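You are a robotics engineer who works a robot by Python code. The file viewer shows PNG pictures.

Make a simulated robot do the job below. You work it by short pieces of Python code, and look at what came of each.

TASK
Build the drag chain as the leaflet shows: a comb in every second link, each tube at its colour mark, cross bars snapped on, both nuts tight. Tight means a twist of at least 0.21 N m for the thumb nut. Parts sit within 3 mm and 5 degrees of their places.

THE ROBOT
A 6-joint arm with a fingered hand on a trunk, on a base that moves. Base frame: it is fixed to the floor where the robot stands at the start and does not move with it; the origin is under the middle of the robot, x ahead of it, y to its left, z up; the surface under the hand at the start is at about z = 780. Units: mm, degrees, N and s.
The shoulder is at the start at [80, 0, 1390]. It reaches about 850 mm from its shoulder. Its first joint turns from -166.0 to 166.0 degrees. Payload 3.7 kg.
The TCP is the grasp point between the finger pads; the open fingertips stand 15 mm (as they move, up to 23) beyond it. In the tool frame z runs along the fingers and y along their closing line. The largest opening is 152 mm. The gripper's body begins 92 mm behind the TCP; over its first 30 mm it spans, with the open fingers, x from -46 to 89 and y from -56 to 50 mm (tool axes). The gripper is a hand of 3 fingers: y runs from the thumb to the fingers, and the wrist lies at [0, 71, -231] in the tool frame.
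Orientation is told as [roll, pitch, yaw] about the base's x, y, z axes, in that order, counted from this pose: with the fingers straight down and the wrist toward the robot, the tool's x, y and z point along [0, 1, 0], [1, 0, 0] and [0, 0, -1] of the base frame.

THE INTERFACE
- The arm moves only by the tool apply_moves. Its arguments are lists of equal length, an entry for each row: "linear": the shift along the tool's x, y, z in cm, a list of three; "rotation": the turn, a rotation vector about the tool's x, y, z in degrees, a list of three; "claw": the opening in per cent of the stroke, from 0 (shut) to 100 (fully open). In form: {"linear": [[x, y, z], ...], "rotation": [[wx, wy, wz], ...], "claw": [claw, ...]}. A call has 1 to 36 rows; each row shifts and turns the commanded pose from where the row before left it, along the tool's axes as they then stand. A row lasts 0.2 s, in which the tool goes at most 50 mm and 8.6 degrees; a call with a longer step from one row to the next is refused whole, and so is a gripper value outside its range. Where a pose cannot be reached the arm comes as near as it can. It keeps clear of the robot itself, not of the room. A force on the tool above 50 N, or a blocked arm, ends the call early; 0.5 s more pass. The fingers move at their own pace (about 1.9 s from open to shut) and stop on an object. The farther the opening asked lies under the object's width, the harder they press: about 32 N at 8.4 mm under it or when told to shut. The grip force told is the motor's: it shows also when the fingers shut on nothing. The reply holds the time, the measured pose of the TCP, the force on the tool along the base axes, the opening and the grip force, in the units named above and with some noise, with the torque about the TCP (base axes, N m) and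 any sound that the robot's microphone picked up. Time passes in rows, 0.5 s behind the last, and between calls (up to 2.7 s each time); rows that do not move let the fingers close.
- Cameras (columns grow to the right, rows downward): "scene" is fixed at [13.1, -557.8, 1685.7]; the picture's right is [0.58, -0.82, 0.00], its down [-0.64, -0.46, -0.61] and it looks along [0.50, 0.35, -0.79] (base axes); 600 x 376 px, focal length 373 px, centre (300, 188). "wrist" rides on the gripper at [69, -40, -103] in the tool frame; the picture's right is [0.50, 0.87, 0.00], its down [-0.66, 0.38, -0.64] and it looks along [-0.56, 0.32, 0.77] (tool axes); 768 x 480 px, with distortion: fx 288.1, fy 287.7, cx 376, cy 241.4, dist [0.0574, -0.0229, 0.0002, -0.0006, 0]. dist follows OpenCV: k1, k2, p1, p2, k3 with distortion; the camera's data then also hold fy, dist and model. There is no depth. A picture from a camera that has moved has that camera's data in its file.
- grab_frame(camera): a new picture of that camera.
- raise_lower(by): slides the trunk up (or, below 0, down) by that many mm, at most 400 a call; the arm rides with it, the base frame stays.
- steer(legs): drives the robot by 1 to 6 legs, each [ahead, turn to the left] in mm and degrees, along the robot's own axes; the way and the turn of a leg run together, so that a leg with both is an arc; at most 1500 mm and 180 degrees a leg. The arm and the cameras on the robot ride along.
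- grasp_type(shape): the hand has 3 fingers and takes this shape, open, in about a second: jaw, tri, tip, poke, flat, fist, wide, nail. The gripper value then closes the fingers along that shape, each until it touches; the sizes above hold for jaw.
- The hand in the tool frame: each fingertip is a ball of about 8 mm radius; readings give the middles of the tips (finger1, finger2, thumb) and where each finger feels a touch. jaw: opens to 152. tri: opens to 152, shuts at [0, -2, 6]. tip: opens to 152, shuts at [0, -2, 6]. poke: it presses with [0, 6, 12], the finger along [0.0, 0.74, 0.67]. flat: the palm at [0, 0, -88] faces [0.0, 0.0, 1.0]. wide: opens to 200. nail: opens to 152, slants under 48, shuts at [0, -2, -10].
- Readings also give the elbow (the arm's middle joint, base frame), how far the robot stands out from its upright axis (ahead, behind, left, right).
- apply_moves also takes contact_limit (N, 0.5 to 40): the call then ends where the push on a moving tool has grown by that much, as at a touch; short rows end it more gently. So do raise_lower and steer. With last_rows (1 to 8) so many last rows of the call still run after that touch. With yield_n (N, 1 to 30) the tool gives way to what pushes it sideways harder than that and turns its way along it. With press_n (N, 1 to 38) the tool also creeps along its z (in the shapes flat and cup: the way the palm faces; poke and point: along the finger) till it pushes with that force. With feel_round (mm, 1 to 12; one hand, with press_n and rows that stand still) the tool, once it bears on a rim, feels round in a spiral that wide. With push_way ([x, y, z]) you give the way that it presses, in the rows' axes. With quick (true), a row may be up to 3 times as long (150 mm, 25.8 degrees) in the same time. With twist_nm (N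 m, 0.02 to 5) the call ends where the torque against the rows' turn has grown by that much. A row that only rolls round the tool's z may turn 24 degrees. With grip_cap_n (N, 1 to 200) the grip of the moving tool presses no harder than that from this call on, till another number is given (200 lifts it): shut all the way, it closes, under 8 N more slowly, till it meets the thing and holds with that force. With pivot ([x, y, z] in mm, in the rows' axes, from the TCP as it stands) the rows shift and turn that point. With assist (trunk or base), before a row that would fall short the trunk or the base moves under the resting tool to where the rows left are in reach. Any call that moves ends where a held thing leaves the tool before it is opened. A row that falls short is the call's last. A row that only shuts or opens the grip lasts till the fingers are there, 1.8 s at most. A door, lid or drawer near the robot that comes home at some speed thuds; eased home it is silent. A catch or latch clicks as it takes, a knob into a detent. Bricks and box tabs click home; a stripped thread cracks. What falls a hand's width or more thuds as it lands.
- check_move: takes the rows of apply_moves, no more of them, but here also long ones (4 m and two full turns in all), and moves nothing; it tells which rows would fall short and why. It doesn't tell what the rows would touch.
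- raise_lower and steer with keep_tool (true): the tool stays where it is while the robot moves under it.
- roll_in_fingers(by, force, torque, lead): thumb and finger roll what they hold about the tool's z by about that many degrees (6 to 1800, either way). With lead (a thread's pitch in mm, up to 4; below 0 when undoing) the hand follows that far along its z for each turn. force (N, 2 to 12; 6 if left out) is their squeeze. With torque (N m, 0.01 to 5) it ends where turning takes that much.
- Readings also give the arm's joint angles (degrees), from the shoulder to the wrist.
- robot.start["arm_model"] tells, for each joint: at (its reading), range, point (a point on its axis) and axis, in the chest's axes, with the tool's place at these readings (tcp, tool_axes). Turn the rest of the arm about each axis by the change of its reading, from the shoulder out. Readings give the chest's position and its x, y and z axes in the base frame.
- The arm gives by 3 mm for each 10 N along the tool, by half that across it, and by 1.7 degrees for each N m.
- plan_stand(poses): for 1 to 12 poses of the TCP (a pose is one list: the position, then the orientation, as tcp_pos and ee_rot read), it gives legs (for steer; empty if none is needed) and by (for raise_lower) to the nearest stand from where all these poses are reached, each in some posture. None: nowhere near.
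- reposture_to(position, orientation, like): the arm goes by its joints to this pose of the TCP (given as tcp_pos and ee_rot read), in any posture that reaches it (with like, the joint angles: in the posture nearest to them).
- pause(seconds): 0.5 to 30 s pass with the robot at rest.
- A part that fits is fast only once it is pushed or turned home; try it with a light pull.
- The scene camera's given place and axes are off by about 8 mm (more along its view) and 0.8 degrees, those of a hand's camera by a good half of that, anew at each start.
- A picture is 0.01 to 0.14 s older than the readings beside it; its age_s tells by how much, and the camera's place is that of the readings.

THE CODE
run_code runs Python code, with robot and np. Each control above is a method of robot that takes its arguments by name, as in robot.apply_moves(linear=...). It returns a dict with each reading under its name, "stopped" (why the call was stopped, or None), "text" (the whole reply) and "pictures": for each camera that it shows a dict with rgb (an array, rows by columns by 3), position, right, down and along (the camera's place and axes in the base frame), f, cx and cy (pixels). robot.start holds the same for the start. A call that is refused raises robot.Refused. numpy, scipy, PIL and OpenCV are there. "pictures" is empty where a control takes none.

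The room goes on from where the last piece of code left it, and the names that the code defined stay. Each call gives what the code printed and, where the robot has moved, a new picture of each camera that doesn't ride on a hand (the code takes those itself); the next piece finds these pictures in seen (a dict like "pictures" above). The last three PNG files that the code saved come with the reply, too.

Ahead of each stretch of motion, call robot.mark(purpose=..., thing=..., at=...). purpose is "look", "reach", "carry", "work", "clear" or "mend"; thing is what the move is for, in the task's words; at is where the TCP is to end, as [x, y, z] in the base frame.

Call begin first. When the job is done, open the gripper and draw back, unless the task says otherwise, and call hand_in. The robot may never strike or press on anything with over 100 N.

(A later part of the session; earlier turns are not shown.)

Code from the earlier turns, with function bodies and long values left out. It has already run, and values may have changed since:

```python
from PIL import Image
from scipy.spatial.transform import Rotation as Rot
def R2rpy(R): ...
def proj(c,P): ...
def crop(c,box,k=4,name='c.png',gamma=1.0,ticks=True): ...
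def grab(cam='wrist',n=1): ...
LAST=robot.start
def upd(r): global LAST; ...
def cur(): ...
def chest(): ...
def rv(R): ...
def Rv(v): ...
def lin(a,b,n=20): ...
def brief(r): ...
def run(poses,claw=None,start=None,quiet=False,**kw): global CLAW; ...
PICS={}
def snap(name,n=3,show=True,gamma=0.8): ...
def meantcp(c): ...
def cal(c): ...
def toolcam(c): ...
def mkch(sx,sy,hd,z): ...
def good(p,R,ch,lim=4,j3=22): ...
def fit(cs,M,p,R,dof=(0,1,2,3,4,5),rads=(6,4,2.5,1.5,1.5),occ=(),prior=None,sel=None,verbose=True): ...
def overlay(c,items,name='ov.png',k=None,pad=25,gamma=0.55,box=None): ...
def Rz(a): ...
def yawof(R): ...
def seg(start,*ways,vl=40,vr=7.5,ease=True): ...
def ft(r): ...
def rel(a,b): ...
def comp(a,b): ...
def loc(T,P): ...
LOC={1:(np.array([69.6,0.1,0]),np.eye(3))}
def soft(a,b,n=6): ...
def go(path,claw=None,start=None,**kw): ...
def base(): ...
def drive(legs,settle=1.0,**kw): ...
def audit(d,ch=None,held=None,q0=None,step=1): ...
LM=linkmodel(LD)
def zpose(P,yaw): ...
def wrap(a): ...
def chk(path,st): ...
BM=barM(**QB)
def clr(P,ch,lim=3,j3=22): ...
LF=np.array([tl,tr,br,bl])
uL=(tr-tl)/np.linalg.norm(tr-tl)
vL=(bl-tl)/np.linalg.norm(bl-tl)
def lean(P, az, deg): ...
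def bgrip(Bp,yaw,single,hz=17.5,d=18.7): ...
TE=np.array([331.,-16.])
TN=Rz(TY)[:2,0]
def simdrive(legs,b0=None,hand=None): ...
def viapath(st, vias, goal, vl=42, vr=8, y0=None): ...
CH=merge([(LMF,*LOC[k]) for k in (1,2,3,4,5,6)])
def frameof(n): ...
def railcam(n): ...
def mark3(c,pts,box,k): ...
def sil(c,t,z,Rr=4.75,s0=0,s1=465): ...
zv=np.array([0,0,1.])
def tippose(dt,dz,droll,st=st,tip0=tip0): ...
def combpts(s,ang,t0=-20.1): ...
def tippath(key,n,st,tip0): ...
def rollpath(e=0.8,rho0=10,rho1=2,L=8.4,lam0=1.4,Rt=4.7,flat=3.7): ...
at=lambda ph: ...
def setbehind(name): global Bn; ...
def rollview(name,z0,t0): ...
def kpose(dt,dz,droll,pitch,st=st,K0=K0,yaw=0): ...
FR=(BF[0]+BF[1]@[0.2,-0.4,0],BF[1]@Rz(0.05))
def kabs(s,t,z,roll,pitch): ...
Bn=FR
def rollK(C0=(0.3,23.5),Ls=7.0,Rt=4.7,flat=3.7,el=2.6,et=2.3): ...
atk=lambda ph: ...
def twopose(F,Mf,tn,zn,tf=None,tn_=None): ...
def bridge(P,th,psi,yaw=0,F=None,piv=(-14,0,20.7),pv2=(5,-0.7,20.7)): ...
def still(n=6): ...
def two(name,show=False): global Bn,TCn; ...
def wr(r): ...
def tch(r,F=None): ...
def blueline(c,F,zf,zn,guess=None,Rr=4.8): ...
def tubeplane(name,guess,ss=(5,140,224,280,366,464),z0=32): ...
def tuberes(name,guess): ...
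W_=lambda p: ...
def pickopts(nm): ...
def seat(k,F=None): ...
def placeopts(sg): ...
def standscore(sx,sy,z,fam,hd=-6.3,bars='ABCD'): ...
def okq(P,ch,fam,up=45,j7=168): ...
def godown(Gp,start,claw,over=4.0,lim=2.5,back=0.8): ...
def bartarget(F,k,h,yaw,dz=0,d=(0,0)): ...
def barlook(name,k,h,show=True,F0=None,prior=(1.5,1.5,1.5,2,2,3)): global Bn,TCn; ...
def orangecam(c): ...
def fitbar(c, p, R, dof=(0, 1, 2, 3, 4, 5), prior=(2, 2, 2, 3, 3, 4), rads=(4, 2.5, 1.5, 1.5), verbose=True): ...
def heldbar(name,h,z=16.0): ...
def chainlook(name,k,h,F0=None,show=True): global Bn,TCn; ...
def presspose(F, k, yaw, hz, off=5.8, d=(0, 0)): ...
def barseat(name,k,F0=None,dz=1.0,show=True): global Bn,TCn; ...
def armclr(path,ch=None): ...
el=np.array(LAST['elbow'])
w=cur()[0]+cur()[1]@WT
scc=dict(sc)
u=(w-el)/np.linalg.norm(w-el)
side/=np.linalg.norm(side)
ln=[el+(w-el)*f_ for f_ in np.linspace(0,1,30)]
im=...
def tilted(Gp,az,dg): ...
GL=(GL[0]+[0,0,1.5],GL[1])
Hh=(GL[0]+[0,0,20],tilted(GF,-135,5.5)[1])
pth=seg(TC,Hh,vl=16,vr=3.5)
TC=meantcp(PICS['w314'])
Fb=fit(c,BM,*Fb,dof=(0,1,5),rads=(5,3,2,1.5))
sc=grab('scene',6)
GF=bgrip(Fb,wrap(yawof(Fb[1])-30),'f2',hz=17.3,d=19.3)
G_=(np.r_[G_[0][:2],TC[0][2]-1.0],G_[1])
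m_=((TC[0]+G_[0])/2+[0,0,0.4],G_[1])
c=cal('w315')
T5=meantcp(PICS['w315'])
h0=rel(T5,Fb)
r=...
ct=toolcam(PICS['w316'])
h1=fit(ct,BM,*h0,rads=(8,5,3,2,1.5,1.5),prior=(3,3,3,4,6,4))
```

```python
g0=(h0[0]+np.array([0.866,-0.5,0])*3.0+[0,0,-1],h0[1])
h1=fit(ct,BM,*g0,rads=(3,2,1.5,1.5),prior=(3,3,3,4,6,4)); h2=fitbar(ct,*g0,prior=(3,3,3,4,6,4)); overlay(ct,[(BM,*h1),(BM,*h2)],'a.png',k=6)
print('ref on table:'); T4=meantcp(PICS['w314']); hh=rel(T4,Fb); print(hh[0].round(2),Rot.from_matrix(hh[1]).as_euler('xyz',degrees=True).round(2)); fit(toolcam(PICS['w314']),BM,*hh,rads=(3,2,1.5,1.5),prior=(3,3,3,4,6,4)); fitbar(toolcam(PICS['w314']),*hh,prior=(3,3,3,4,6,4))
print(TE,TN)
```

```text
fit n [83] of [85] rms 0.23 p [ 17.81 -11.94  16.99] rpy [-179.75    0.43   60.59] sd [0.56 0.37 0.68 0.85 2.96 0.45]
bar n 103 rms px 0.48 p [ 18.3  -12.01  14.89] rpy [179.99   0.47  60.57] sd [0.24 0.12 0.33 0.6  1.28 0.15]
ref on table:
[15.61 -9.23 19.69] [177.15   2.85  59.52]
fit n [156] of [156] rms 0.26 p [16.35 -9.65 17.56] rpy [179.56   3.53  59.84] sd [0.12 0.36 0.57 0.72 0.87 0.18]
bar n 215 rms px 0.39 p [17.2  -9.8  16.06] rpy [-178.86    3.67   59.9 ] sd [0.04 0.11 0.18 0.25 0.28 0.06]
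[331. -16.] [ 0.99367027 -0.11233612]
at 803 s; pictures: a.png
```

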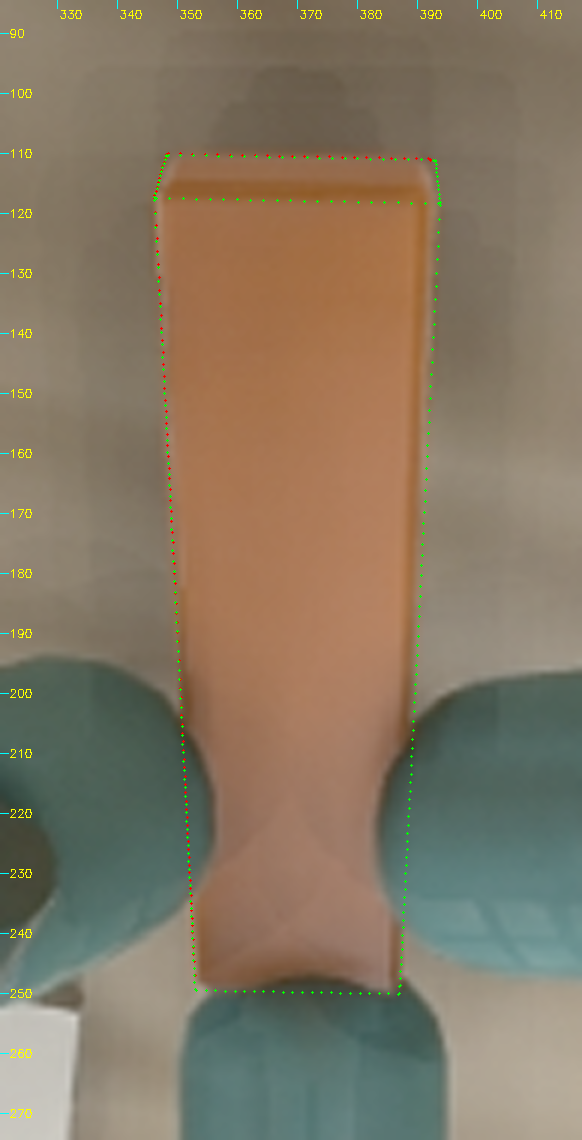

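```python
hB=heldbar('w316',h1,z=16.5)
legs=[(-140,0),(0,90.2),(405,0)]
bx,by,bh=simdrive(legs); print('then',simdrive([(215,-90)],(bx,by,bh)))
shp=np.array([bx,by])+Rz(bh)[:2,:2]@[80,0]; ch3=mkch(*shp,bh,1350); GT=bartarget(FR,2,hB,-126.3); print(GT[0].round(1),R2rpy(GT[1]).round(1),okq(GT,ch3,'R',60))
b0=base(); Mv=(np.array([b0[0],b0[1],0]),Rz(b0[2])); Me=(np.array([bx,by,0]),Rz(bh)); TP=comp(Mv,rel(Me,(GT[0]+[0,0,62],GT[1]))); print('travel',TP[0].round(),R2rpy(TP[1]).round(1)); simdrive(legs,hand=TP[0])
st=cur(); V=lean(zpose((745,-625,836),-150),150,12)
pA=viapath(st,[lean(zpose((828,-562,842),-130),-150,10)],V,vl=36); print(chk(pA,st),armclr(pA)); audit(pA)
ch4=(chest()[0]+[0,0,156],chest()[1]); V2=(V[0]+[0,0,156],V[1]); pB=viapath(V2,[(530,-620,930,-118,120,5)],TP,vl=46); audit(pB,ch4); print(len(pB))
```

```text
held [ 17.83 -12.04  16.5 ] 60.63 | [ 17.89 -11.89  16.5 ] 60.5
leg end [ 136.7 -251.8   -6.5] hand [ 742. -498.]
leg end [ 136.7 -251.8   83.7] hand [380. 354.]
leg end [181.1 150.8  83.7] hand [425. 757.]
min column gap 46.0 min leg gap 36.0 min leaf 1.0
leg end [332.2 271.8  -6.3] hand [-332. -428.]
min column gap 52.0 min leg gap 62.0 min leaf 108.0
then [332.21840275 271.83738934  -6.3       ]
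[429.8 145.5 827. ] [   0.     0.  -125.6] None
travel [ 270. -516.  889.] [  0.    0.  144.2]
leg end [ 136.7 -251.8   -6.5] hand [ 131. -500.]
leg end [ 136.7 -251.8   83.7] hand [ 385. -257.]
leg end [181.1 150.8  83.7] hand [430. 146.]
min column gap 46.0 min leg gap 36.0 min leaf 354.0
every row is in reach [37, 69, 97, 116, 132, 138, 140]
q min [  29.   35.   49.   45. -104.   95.] max [  45.   54.   90.   51. -101.  114.] jump 10.1 leaf 39.0 wall 40.0 low [807, 816, 821, 820, 815, 812, 811]
q min [  46.   -5.   93.   40. -115.  112.] max [ 120.   32.  129.   45. -101.  125.] jump 9.4 leaf 98.0 wall 194.0 low [961, 949, 938, 927, 917, 907, 900, 893, 887, 882, 877, 873, 872, 871]
14
at 803 s; pictures: scene
```

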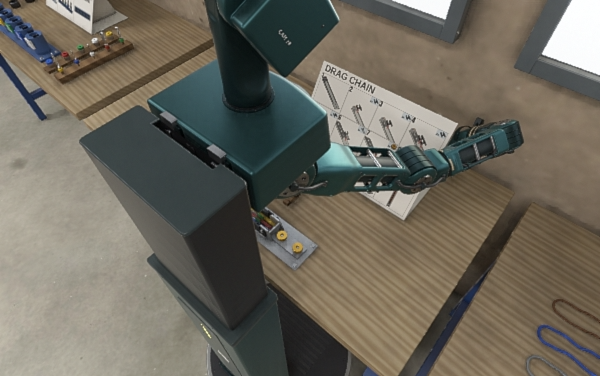

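```python
legs=[(-140,0),(0,90.2),(345,0)]; bx,by,bh=simdrive(legs); shp=np.array([bx,by])+Rz(bh)[:2,:2]@[80,0]; ch3=mkch(*shp,bh,1360); print(okq(GT,ch3,'R',60))
Me=(np.array([bx,by,0]),Rz(bh)); TP=comp(Mv,rel(Me,(GT[0]+[0,0,58],GT[1]))); print('travel',TP[0].round(),R2rpy(TP[1]).round(1))
robot.mark(purpose='carry',thing='cross bar',at=GT[0].round().tolist())
r=go(pA,9); ft(r)
r=upd(robot.raise_lower(by=166.0)); brief(r); ft(r)
st=cur(); pB=viapath(st,[(540,-620,935,-122,120,6)],TP,vl=46); audit(pB); r=go(pB+[pB[-1]],9); ft(r); print(LAST['chest position'],LAST['stands out'])
```

```text
leg end [ 136.7 -251.8   -6.5] hand [ 742. -498.]
leg end [ 136.7 -251.8   83.7] hand [380. 354.]
leg end [174.6  91.2  83.7] hand [418. 697.]
min column gap 46.0 min leg gap 36.0 min leaf 1.0
[105.61672304 -12.60456451   0.         118.55452182  38.74958117
 -93.69883821 110.56941131]
travel [ 329. -523.  885.] [  0.    0.  144.2]
time_s: 805.3 | tcp_pos: [744.4, -623.1, 836.8] | ee_rot: [10.2, 6.2, -149.8] | force: [0.1, -0.1, 0.0] | ft_torque: [0.05, -0.01, 0.0] | opening: 27.4 | grasp_force: 13.6 | joint angles: [44.8, 34.7, 0.0, 90.2, 44.8, -101.0, 114.0] {'touch': [[9.6, 2.1, 4.2], [-5.4, 3.2, 2.9], [3.3, -11.1, 3.1]], "joints allow a turn about the tool's z of": [60.0, -20.0], 'stops so far': 1}
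   err [-0.6  1.9  0.8] [ 0.32 -0.09 -0.32]
  tips [[12.1, 7.1, 1.9], [-10.8, 6.1, 2.1], [-0.1, -16.8, 4.6]] touch [[9.6, 2.1, 4.2], [-5.4, 3.2, 2.9], [3.3, -11.1, 3.1]] grip 13.6 open 27.4
time_s: 807.8 | tcp_pos: [744.2, -623.5, 1001.3] | ee_rot: [10.2, 6.1, -149.6] | force: [-0.2, 1.1, -0.3] | ft_torque: [0.01, 0.0, 0.06] | opening: 26.8 | grasp_force: 14.4 | joint angles: [44.8, 34.8, 0.0, 90.1, 44.8, -101.1, 114.0] {'touch': [[9.4, 2.1, 4.0], [-5.5, 3.0, 3.4], [3.1, -11.9, 3.9]], 'stops so far': 1}
  tips [[13.0, 7.2, 2.1], [-11.2, 5.9, 3.5], [-0.1, -16.8, 4.6]] touch [[9.4, 2.1, 4.0], [-5.5, 3.0, 3.4], [3.1, -11.9, 3.9]] grip 14.4 open 26.8
q min [  46.  -11.   94.   38. -104.  116.] max [ 106.   32.  130.   44. -101.  127.] jump 9.5 leaf 99.0 wall 196.0 low [970, 956, 942, 929, 917, 905, 896, 887, 879, 871, 868, 867]
time_s: 810.9 | tcp_pos: [330.6, -521.8, 885.8] | ee_rot: [-0.1, 0.2, 144.2] | force: [0.1, 0.0, -0.2] | ft_torque: [-0.01, -0.01, -0.03] | opening: 27.1 | grasp_force: 14.5 | joint angles: [105.9, -10.6, 0.0, 130.3, 40.4, -104.3, 119.5] {'touch': [[10.2, 3.4, 3.9], [-5.2, 3.0, 2.6], [3.1, -12.5, 4.0]], "joints allow a turn about the tool's z of": [50.0, -10.0], 'stops so far': 1}
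   err [1.3 1.2 0.8] [-0.04 -0.22 -0.01]
  tips [[12.9, 6.9, 2.0], [-11.2, 5.8, 2.1], [0.1, -17.5, 2.8]] touch [[10.2, 3.4, 3.9], [-5.2, 3.0, 2.6], [3.1, -12.5, 4.0]] grip 14.5 open 27.1
[274.6, -271.8, 1358.3] [268.0, 268.0, 304.0, 353.0]
at 811 s; pictures: scene
```

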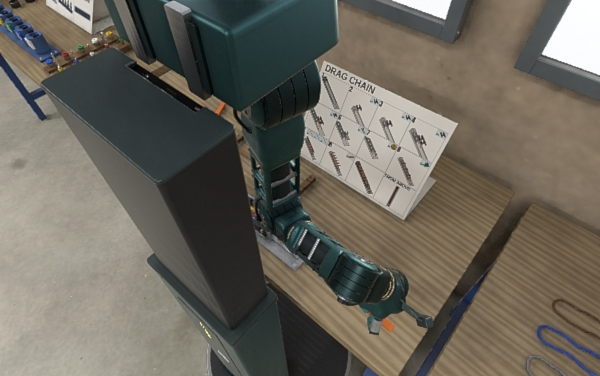

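```python
r=drive(legs); ft(r); print(r['chest position'])
snap('w317')
```

```text
base [176.3, 90.3, 83.9] t 818.6 {}
time_s: 819.6 | tcp_pos: [425.5, 142.2, 885.7] | ee_rot: [-0.1, 0.2, -126.0] | force: [-0.3, -0.2, 0.3] | ft_torque: [0.02, -0.01, -0.04] | opening: 23.4 | grasp_force: 9.1 | joint angles: [106.0, -10.5, 0.0, 130.2, 40.3, -104.3, 119.4] {'mean force': [-0.28, -0.09, -0.05], 'touch': [[10.0, 3.0, 5.8], [-5.6, 2.8, 4.3], [2.1, -11.3, 4.9]], 'stops so far': 1}
  tips [[12.6, 6.8, 3.3], [-10.7, 7.6, 3.0], [-0.5, -15.9, 3.0]] touch [[10.0, 3.0, 5.8], [-5.6, 2.8, 4.3], [2.1, -11.3, 4.9]] grip 9.1 open 23.4
[174.4, 88.1, 1357.8]
at 820 s; pictures: scene, w317.png
```

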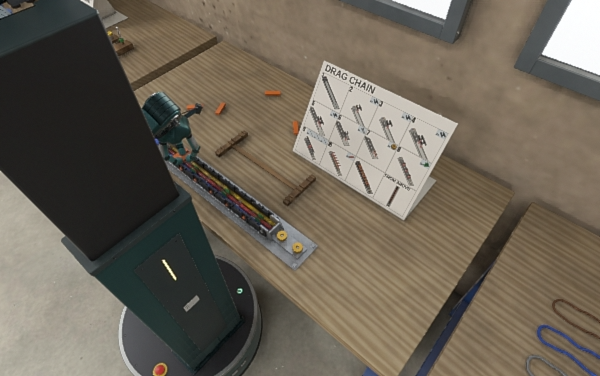

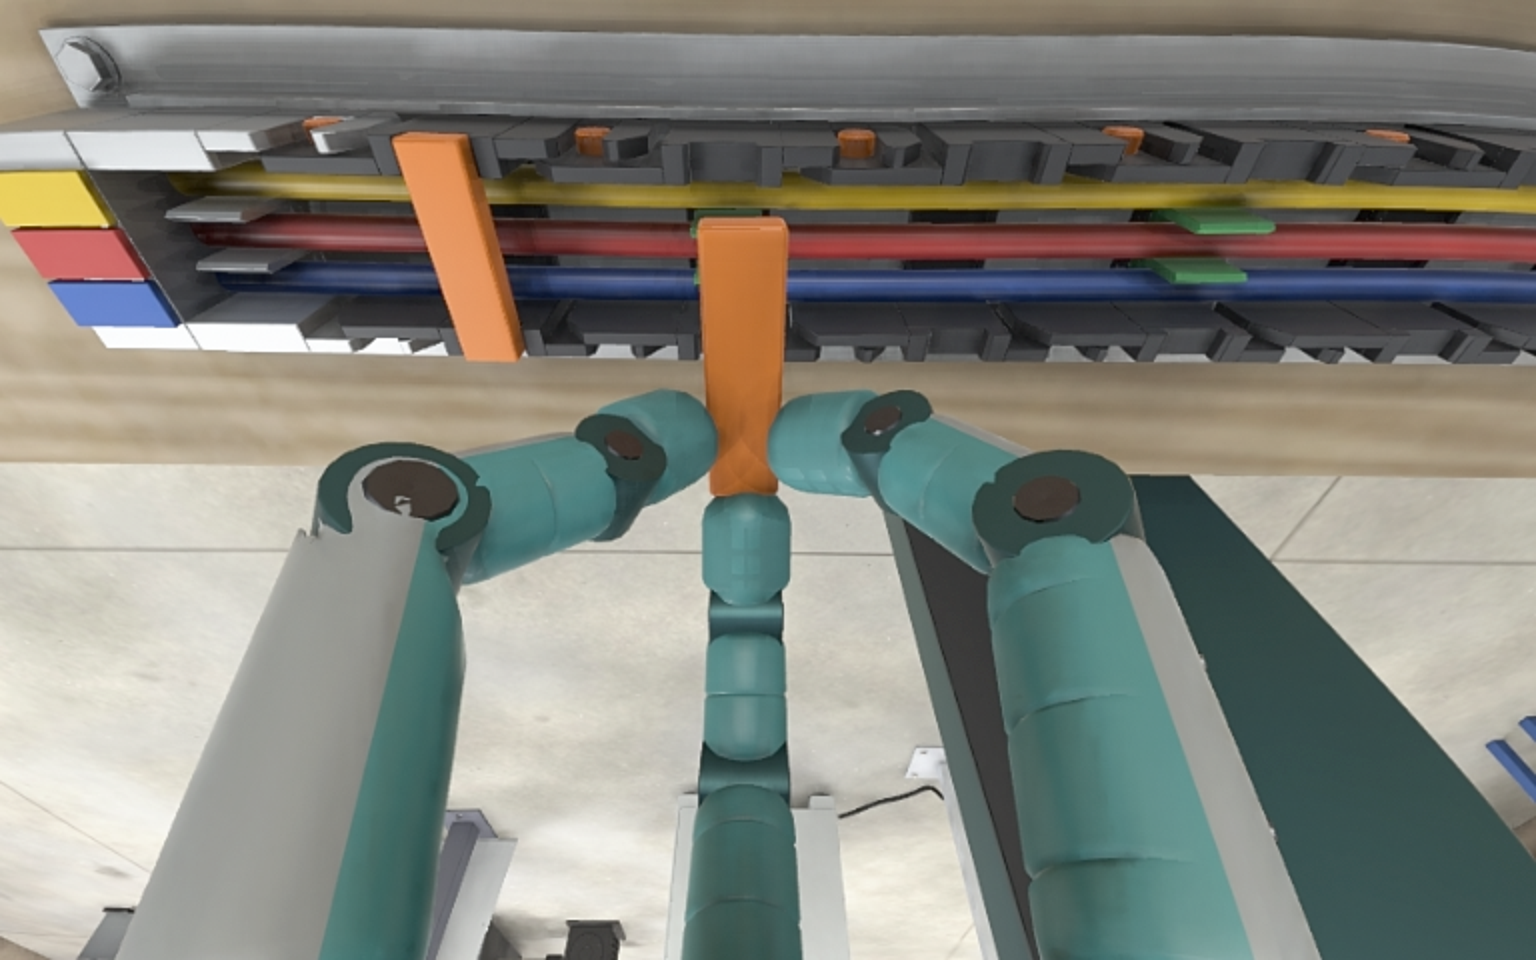

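```python
hB=heldbar('w317',hB,z=17.0); chainlook('w317',2,hB); F2s=Bn
GT=bartarget(Bn,2,hB,-126.3,dz=7.0); a=(GT[0]+[0,0,12],GT[1])
r=run(soft(TCn,a,4)[:-1]+soft(a,GT,3)+[GT],8,start=TCn,quiet=True); brief(r); ft(r)
snap('w318',show=False); hB=heldbar('w318',hB,z=17.0); chainlook('w318',2,hB,F0=F2s)
```

```text
held [ 18.67 -11.81  17.  ] 60.08 | [ 18.74 -11.72  17.  ] 60.07
frame [-1.9 -0.2  0.4] [ 0.   0.  -0.2] | bar off seat [ 5.92 -2.54 57.47] rot [0.06 0.24 0.24]
time_s: 821.5 | tcp_pos: [429.6, 148.4, 834.7] | ee_rot: [-0.1, 0.2, -126.0] | force: [-0.5, -0.2, -0.6] | ft_torque: [-0.03, -0.03, 0.01] | opening: 23.5 | grasp_force: 9.6 | joint angles: [104.2, -12.8, 0.0, 120.7, 38.6, -94.1, 113.1] {'touch': [[9.1, 2.3, 6.5], [-5.5, 3.3, 4.1], [2.8, -10.9, 4.7]], "joints allow a turn about the tool's z of": [50.0, -30.0], 'stops so far': 1}
  tips [[12.6, 6.8, 3.3], [-10.6, 5.5, 2.5], [-0.5, -15.9, 3.0]] touch [[9.1, 2.3, 6.5], [-5.5, 3.3, 4.1], [2.8, -10.9, 4.7]] grip 9.6 open 23.5
held [ 18.85 -12.02  17.  ] 60.69 | [ 18.8  -11.73  17.  ] 60.21
frame [-2.2  0.1 -0.5] [ 0.    0.   -0.16] | bar off seat [0.25 0.78 6.94] rot [ 0.03  0.27 -0.15]
at 822 s; pictures: scene, a.png
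```

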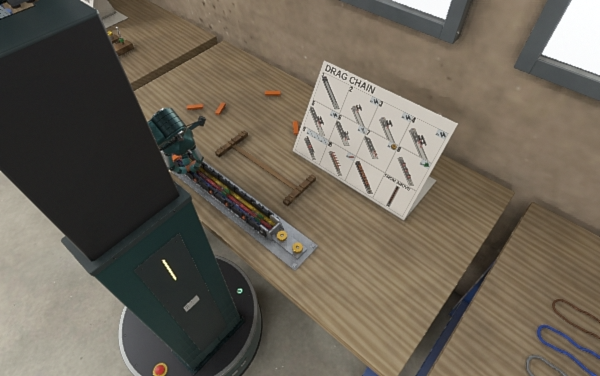

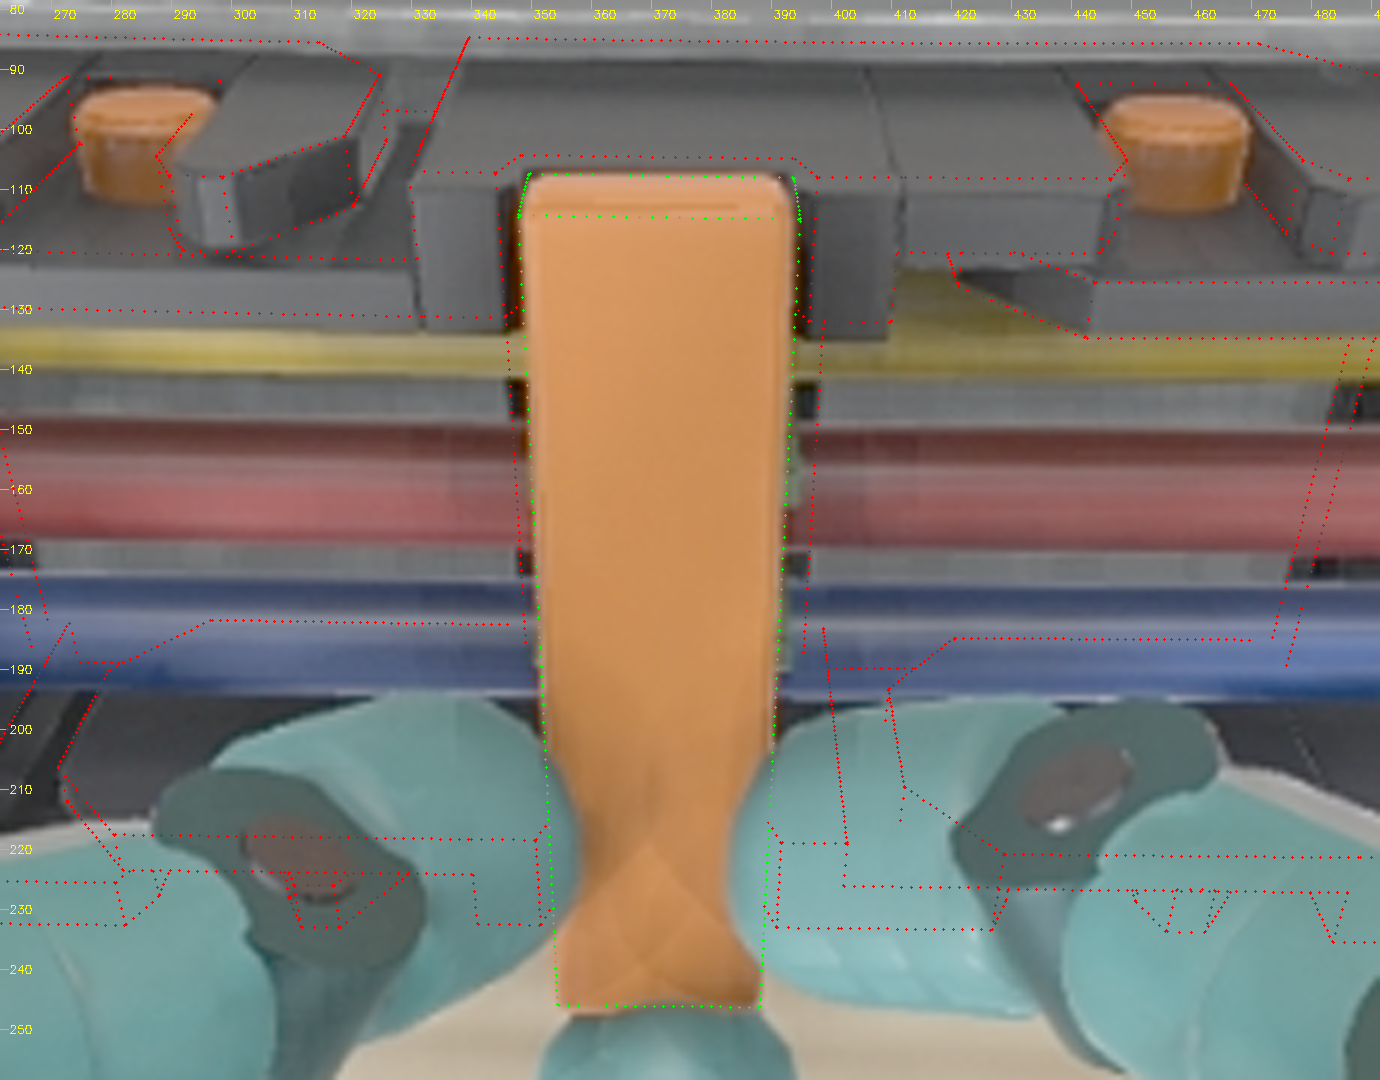

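```python
def linkfit(name,k,occ=(),show=False):
    c=cal(name); Lk_=fit(c,LM,*comp(Bn,LOC[k]),dof=(0,1),rads=(3.5,2.5,1.5,1.5),occ=list(occ)+[(LM,*comp(Bn,LOC[j])) for j in (k-1,k+1) if j in LOC],sel=lambda P:P[:,2]>25,verbose=False)
    d=rel(comp(Bn,LOC[k]),Lk_)[0][:2]; print('link',k,'shift',d.round(2))
    if show:
        u=proj(c,Lk_[0]+[0,0,30]).round().astype(int); overlay(c,[(LM,*Lk_)]+list(occ),'a.png',k=6,box=(max(u[0]-110,0),max(u[1]-100,0),u[0]+120,u[1]+80))
    return d
d2=linkfit('w318',2,[(BM,*comp(TCn,hB))],True)
```

```text
link 2 shift [-0.05 -0.91]
at 822 s; pictures: a.png
```

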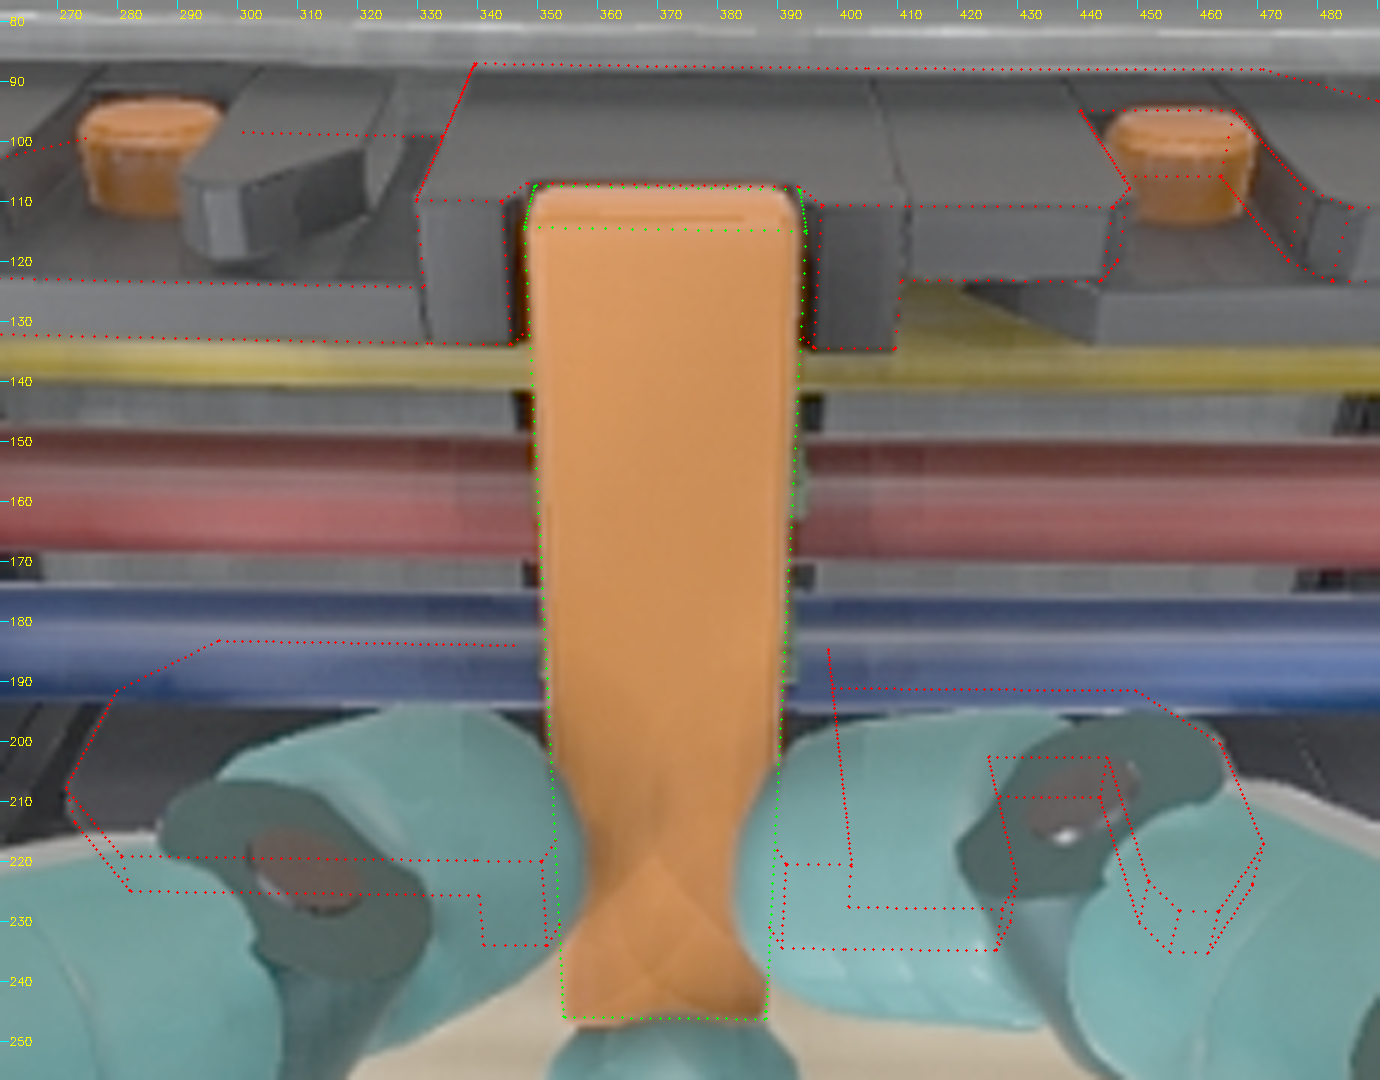

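```python
def lowerbar(k,yaw,d,claw=8,lim=5):
    G0=bartarget(Bn,k,hB,yaw,dz=5.0,d=d); G1=(G0[0]-zv*8.5,G0[1])
    r=run([G0,G0]+lin(G0,G1,8)[1:]+[G1,G1],claw,start=TCn,contact_limit=lim,quiet=True); brief(r); ft(r); return r
r=lowerbar(2,-126.3,(d2[0],d2[1]-0.1))
snap('w319',show=False); hB3=heldbar('w319',hB,z=16.0); chainlook('w319',2,hB3,F0=F2s,show=False); linkfit('w319',2,[(BM,*comp(TCn,hB3))],True)
```

```text
time_s: 823.1 | tcp_pos: [428.2, 148.9, 832.1] | ee_rot: [0.3, -0.5, -126.1] | force: [0.4, 0.6, 2.3] | ft_torque: [0.0, 0.0, 0.02] | opening: 21.0 | grasp_force: 13.3 | joint angles: [103.4, -13.2, 0.0, 120.8, 37.7, -93.5, 113.2] {'stopped': "stopped in row 5: the force on the tool changed by as much as was asked; the commanded pose now lies on the row's line, as far along as the tool got", 'touch': [[12.0, 2.1, 12.1], [-6.4, 1.7, 7.6], [2.5, -9.4, 5.7]], "joints allow a turn about the tool's z of": [50.0, -30.0], 'stops so far': 1, 'stopped in row 5': "the force on the tool changed by as much as was asked; the commanded pose now lies on the row's line, as far along as the tool got"}
  tips [[12.6, 7.4, 3.7], [-8.8, 5.2, 2.4], [-0.5, -14.4, 4.3]] touch [[12.0, 2.1, 12.1], [-6.4, 1.7, 7.6], [2.5, -9.4, 5.7]] grip 13.3 open 21.0
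held [ 19.3  -13.03  16.  ] 59.12 | [ 19.62 -12.51  16.  ] 57.04
frame [-1.8  0.3 -1.2] [ 0.    0.   -0.16] | bar off seat [-0.24  0.26  6.77] rot [ 0.   -0.57  2.16]
link 2 shift [-0.25 -1.21]
at 823 s; pictures: scene, a.png
```

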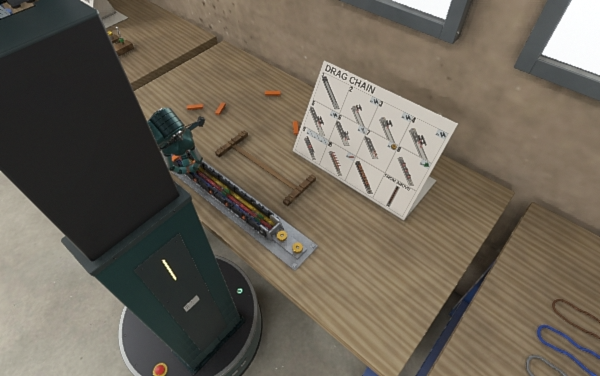

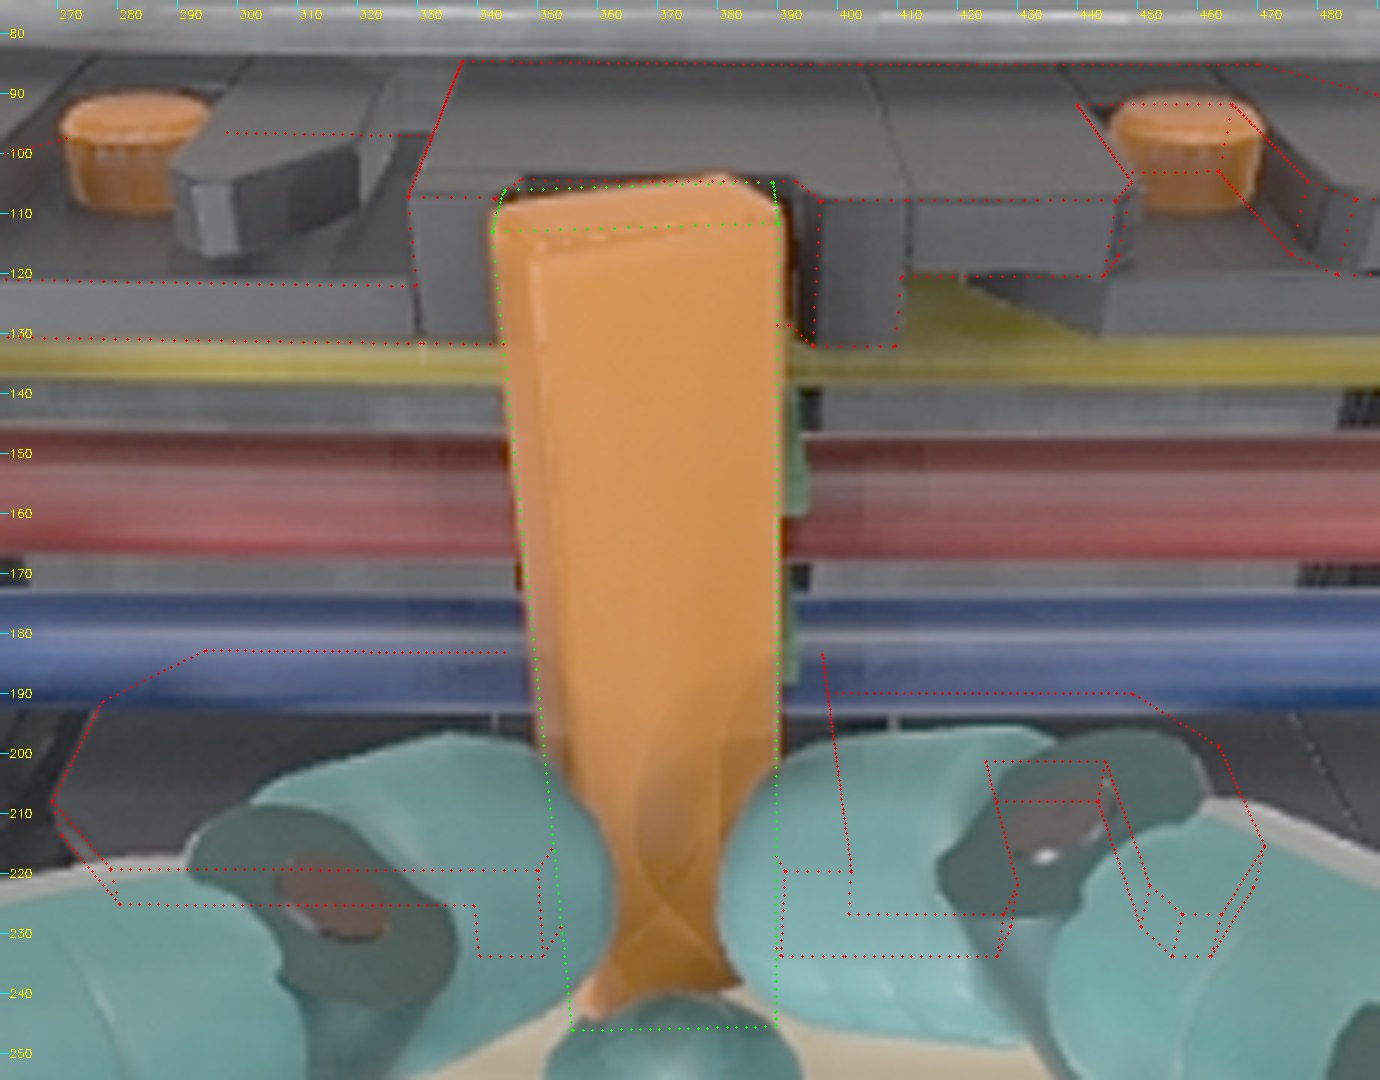

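```python
robot.mark(purpose='mend',thing='cross bar',at=cur()[0].round().tolist())
st=cur(); r=run([st]*5,[11,14,18,22,24],start=st,quiet=True); brief(r); ft(r)
snap('w320',show=False); c=cal('w320'); TCn=meantcp(PICS['w320'])
Bn=fit(c,CH,*Bn,dof=(0,1,2,5),rads=(4,2.5,1.5,1.5),occ=[(BM,*comp(TCn,hB))],verbose=False)
d2=linkfit('w320',2,[(BM,*comp(TCn,hB))]); L2_=comp(Bn,(LOC[2][0]+[d2[0],d2[1],0],np.eye(3))); S0_=comp(L2_,(np.array([0,0,28.2]),np.eye(3)))
overlay(c,[(LM,*L2_),(BM,*S0_)],'a.png',k=6,box=(260,80,490,260))
```

```text
time_s: 824.8 | tcp_pos: [427.9, 148.7, 832.2] | ee_rot: [0.3, -0.4, -126.1] | force: [-0.3, -0.3, 0.2] | ft_torque: [-0.02, 0.01, -0.02] | opening: 35.7 | grasp_force: 0.0 | joint angles: [103.5, -13.2, 0.0, 120.7, 37.7, -93.4, 113.1] {'mean force': [-0.07, 0.08, 1.17], "joints allow a turn about the tool's z of": [50.0, -30.0], 'stops so far': 1}
  tips [[23.0, 13.2, 6.7], [-22.3, 13.1, 6.4], [0.0, -26.0, 5.9]] touch None grip 0.0 open 35.7
link 2 shift [-0.09 -1.26]
at 825 s; pictures: scene, a.png
```

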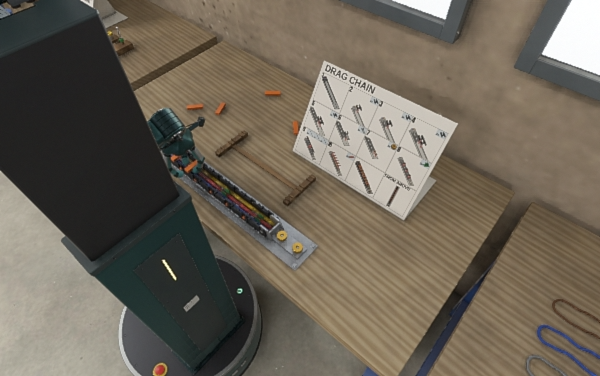

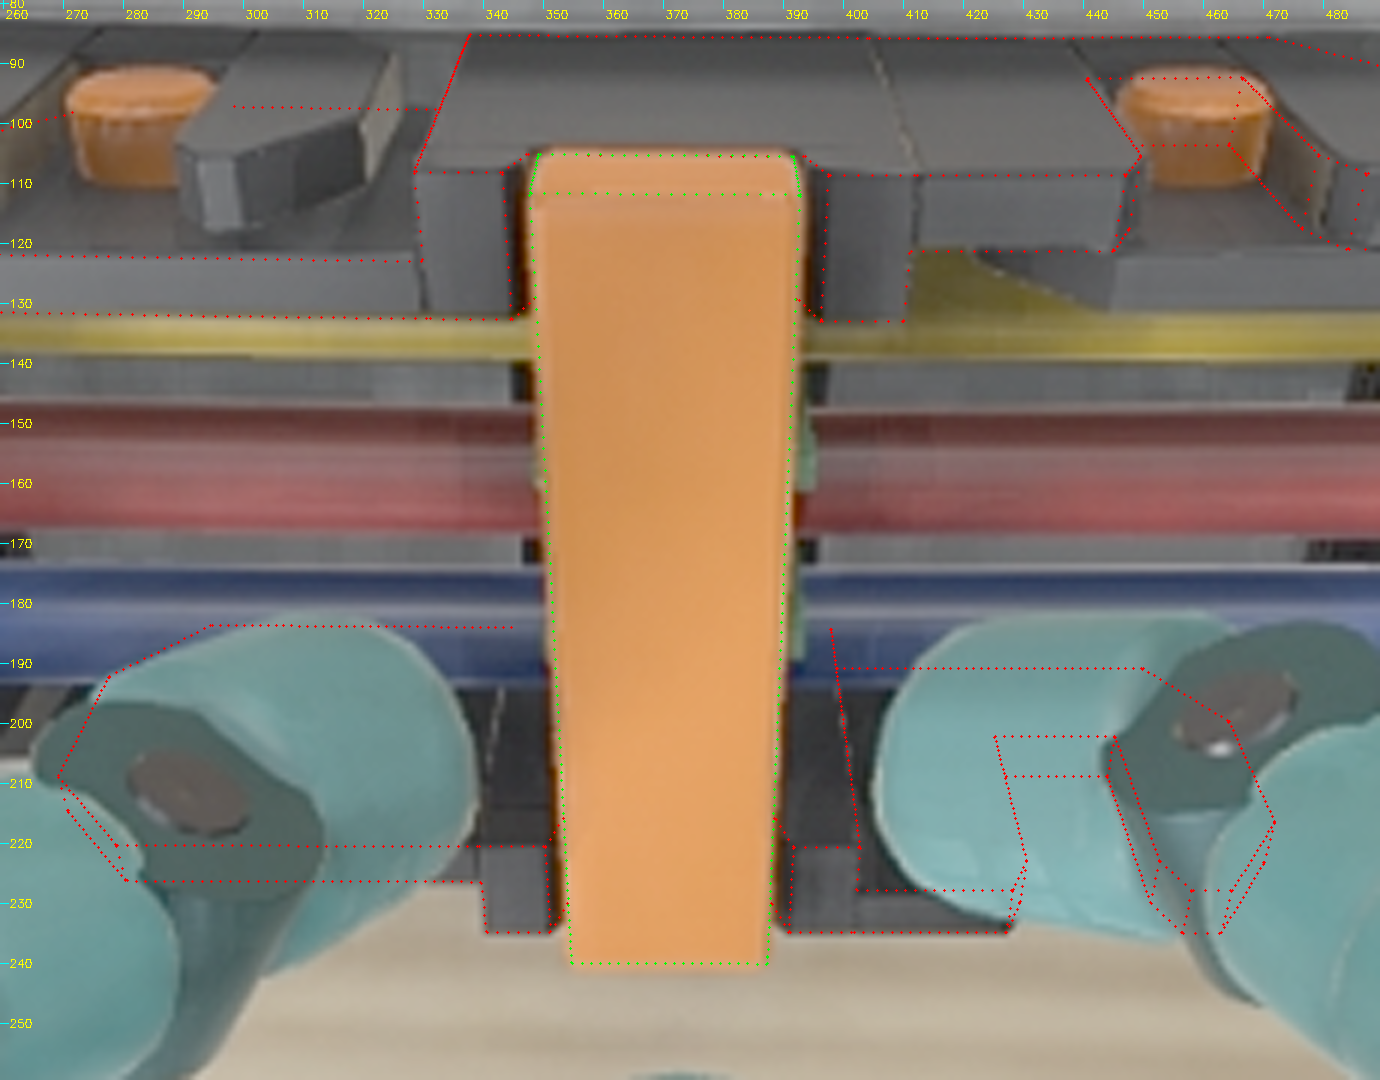

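```python
def pressbar(k,yaw,d,claw0=24,release=False,depth=12.0):
    st=cur(); PP=presspose(Bn,k,yaw,24,d=d); P1_=presspose(Bn,k,yaw,20,d=d); up=(np.r_[st[0][:2],PP[0][2]-0.5],st[1])
    robot.mark(purpose='work',thing='cross bar',at=(P1_[0]-[0,0,4]).round().tolist())
    dz=up[0][2]-st[0][2]; path=([st,st] if release else [])+[(st[0]+[0,0,dz*f_],st[1]) for f_ in (0.2,0.62)]+[(up[0]+(PP[0]-up[0])*f_+[0,0,2*np.sin(np.pi*f_)],up[1]@Rv(rv(up[1].T@PP[1])*f_)) for f_ in (0.04,0.25,0.5,0.75,0.94)]+[P1_,P1_]
    cl=([17,22] if release else [])+[claw0,claw0,claw0,20,12,5,0,0,0]
    r=go(path,cl,start=st,grip_cap_n=32)
    return P1_
def presshome(P1_,depth=12.0,lim=22):
    P2_=(P1_[0]-zv*depth,P1_[1]); r=run(lin(P1_,P2_,10)[1:]+[P2_]*2,0,start=P1_,contact_limit=lim,quiet=True); brief(r); return r
P1_=pressbar(2,yawof(Bn[1])-60,d2)
snap('w321',show=False); barseat('w321',2,F0=F2s); print('tcp off',(loc(Bn,TCn[0])[0]-loc(Bn,P1_[0])[0]).round(1))
```

```text
time_s: 827.1 | tcp_pos: [448.0, 139.7, 840.5] | ee_rot: [-0.4, 0.0, -156.4] | force: [-0.1, -0.7, 0.8] | ft_torque: [-0.01, 0.01, 0.01] | opening: 0.0 | grasp_force: 26.8 | joint angles: [99.2, -14.2, 0.0, 123.3, 24.9, -77.5, 142.3] {"joints allow a turn about the tool's z of": [20.0, -60.0], 'stops so far': 1}
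   err [-1.  -1.7  0.1] [ 0.37  0.16 -0.1 ]
frame [-1.2  0.  -0.7] [ 0.    0.   -0.11] | bar off seat [-0.06 -0.38  1.77] rot [ 0.59 -0.   -0.18] ends dz near,far [1.5 2. ]
tcp off [ 2.3 -0.2  0.4]
at 827 s; pictures: scene, a.png
```

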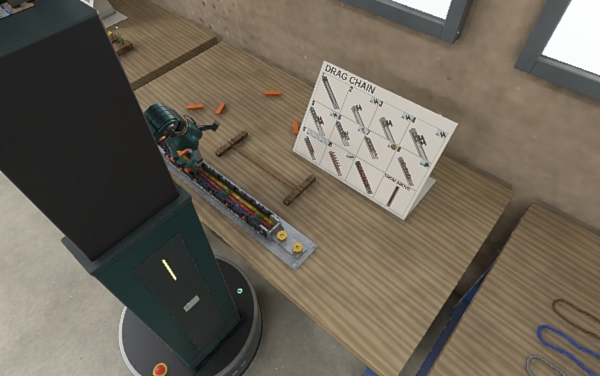

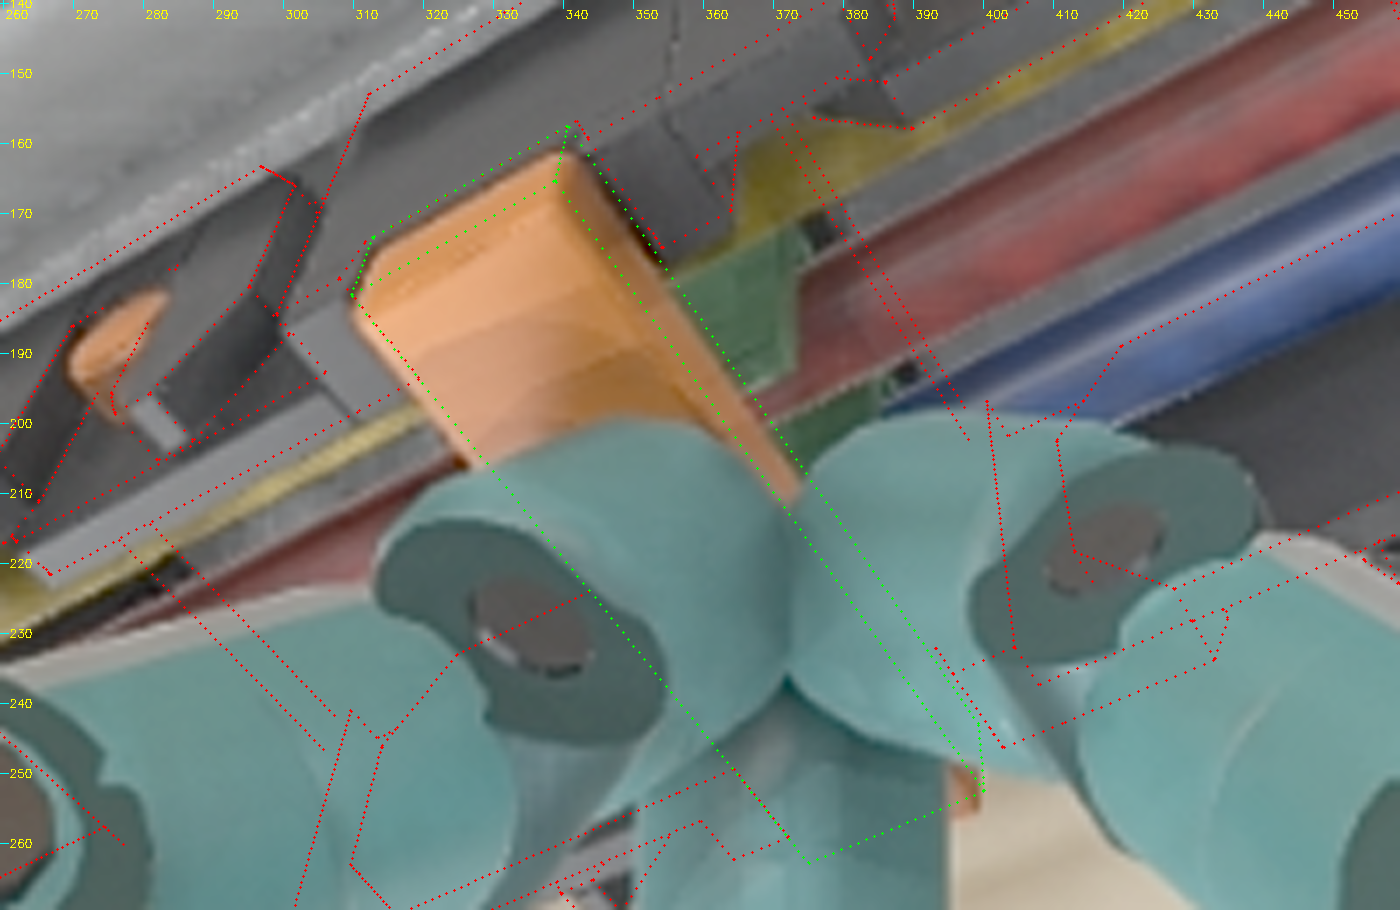

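```python
P1_=presspose(Bn,2,yawof(Bn[1])-60,19.5,d=d2); P2_=(P1_[0]-zv*12,P1_[1])
r=run([P1_]+lin(P1_,P2_,10)[1:]+[P2_]*2,0,start=TCn,contact_limit=22,quiet=True); brief(r); print(r.get('heard'))
if r.get('heard'):
    st=cur(); G_=(st[0]+[0,0,22],st[1]); r=run(soft(st,G_,3)+[G_],[0,4,14,24],start=st,quiet=True); brief(r)
    snap('w322',show=False); barseat('w322',2,F0=F2s,dz=0,show=False); d2=linkfit('w322',2,[(BM,*seat(2,Bn))]); L2_=comp(Bn,(LOC[2][0]+[d2[0],d2[1],0],np.eye(3))); S0_=comp(L2_,(np.array([0,0,28.2]),np.eye(3)))
    overlay(cal('w322'),[(LM,*L2_),(BM,*S0_)],'a.png',k=6,box=(260,110,490,280))
```

```text
time_s: 830.0 | tcp_pos: [449.9, 141.7, 837.7] | ee_rot: [0.3, 0.7, -156.3] | force: [0.9, -0.1, 1.4] | ft_torque: [0.02, 0.01, 0.01] | opening: 0.0 | grasp_force: 32.0 | joint angles: [98.6, -14.7, 0.0, 123.0, 24.7, -75.6, 142.1] {'stopped': "stopped in row 12: the force on the tool changed by as much as was asked; the commanded pose now lies on the row's line, as far along as the tool got", "joints allow a turn about the tool's z of": [20.0, -60.0], 'heard': 'snap', 'stops so far': 1, 'stopped in row 12': "the force on the tool changed by as much as was asked; the commanded pose now lies on the row's line, as far along as the tool got"}
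snap
time_s: 831.4 | tcp_pos: [449.3, 143.6, 859.5] | ee_rot: [0.2, 0.7, -156.3] | force: [0.8, 0.0, -0.2] | ft_torque: [0.04, -0.03, -0.01] | opening: 37.2 | grasp_force: 0.1 | joint angles: [98.1, -14.0, 0.0, 127.1, 24.0, -79.9, 144.5] {"joints allow a turn about the tool's z of": [20.0, -50.0], 'stops so far': 1}
frame [-2.3 -0.8 -0.5] [0.  0.  0.1] | bar off seat [-0.02 -0.56  0.34] rot [0.48 0.   0.15] ends dz near,far [0.1 0.5]
link 2 shift [-0.17 -0.73]
at 831 s; pictures: scene, a.png
```

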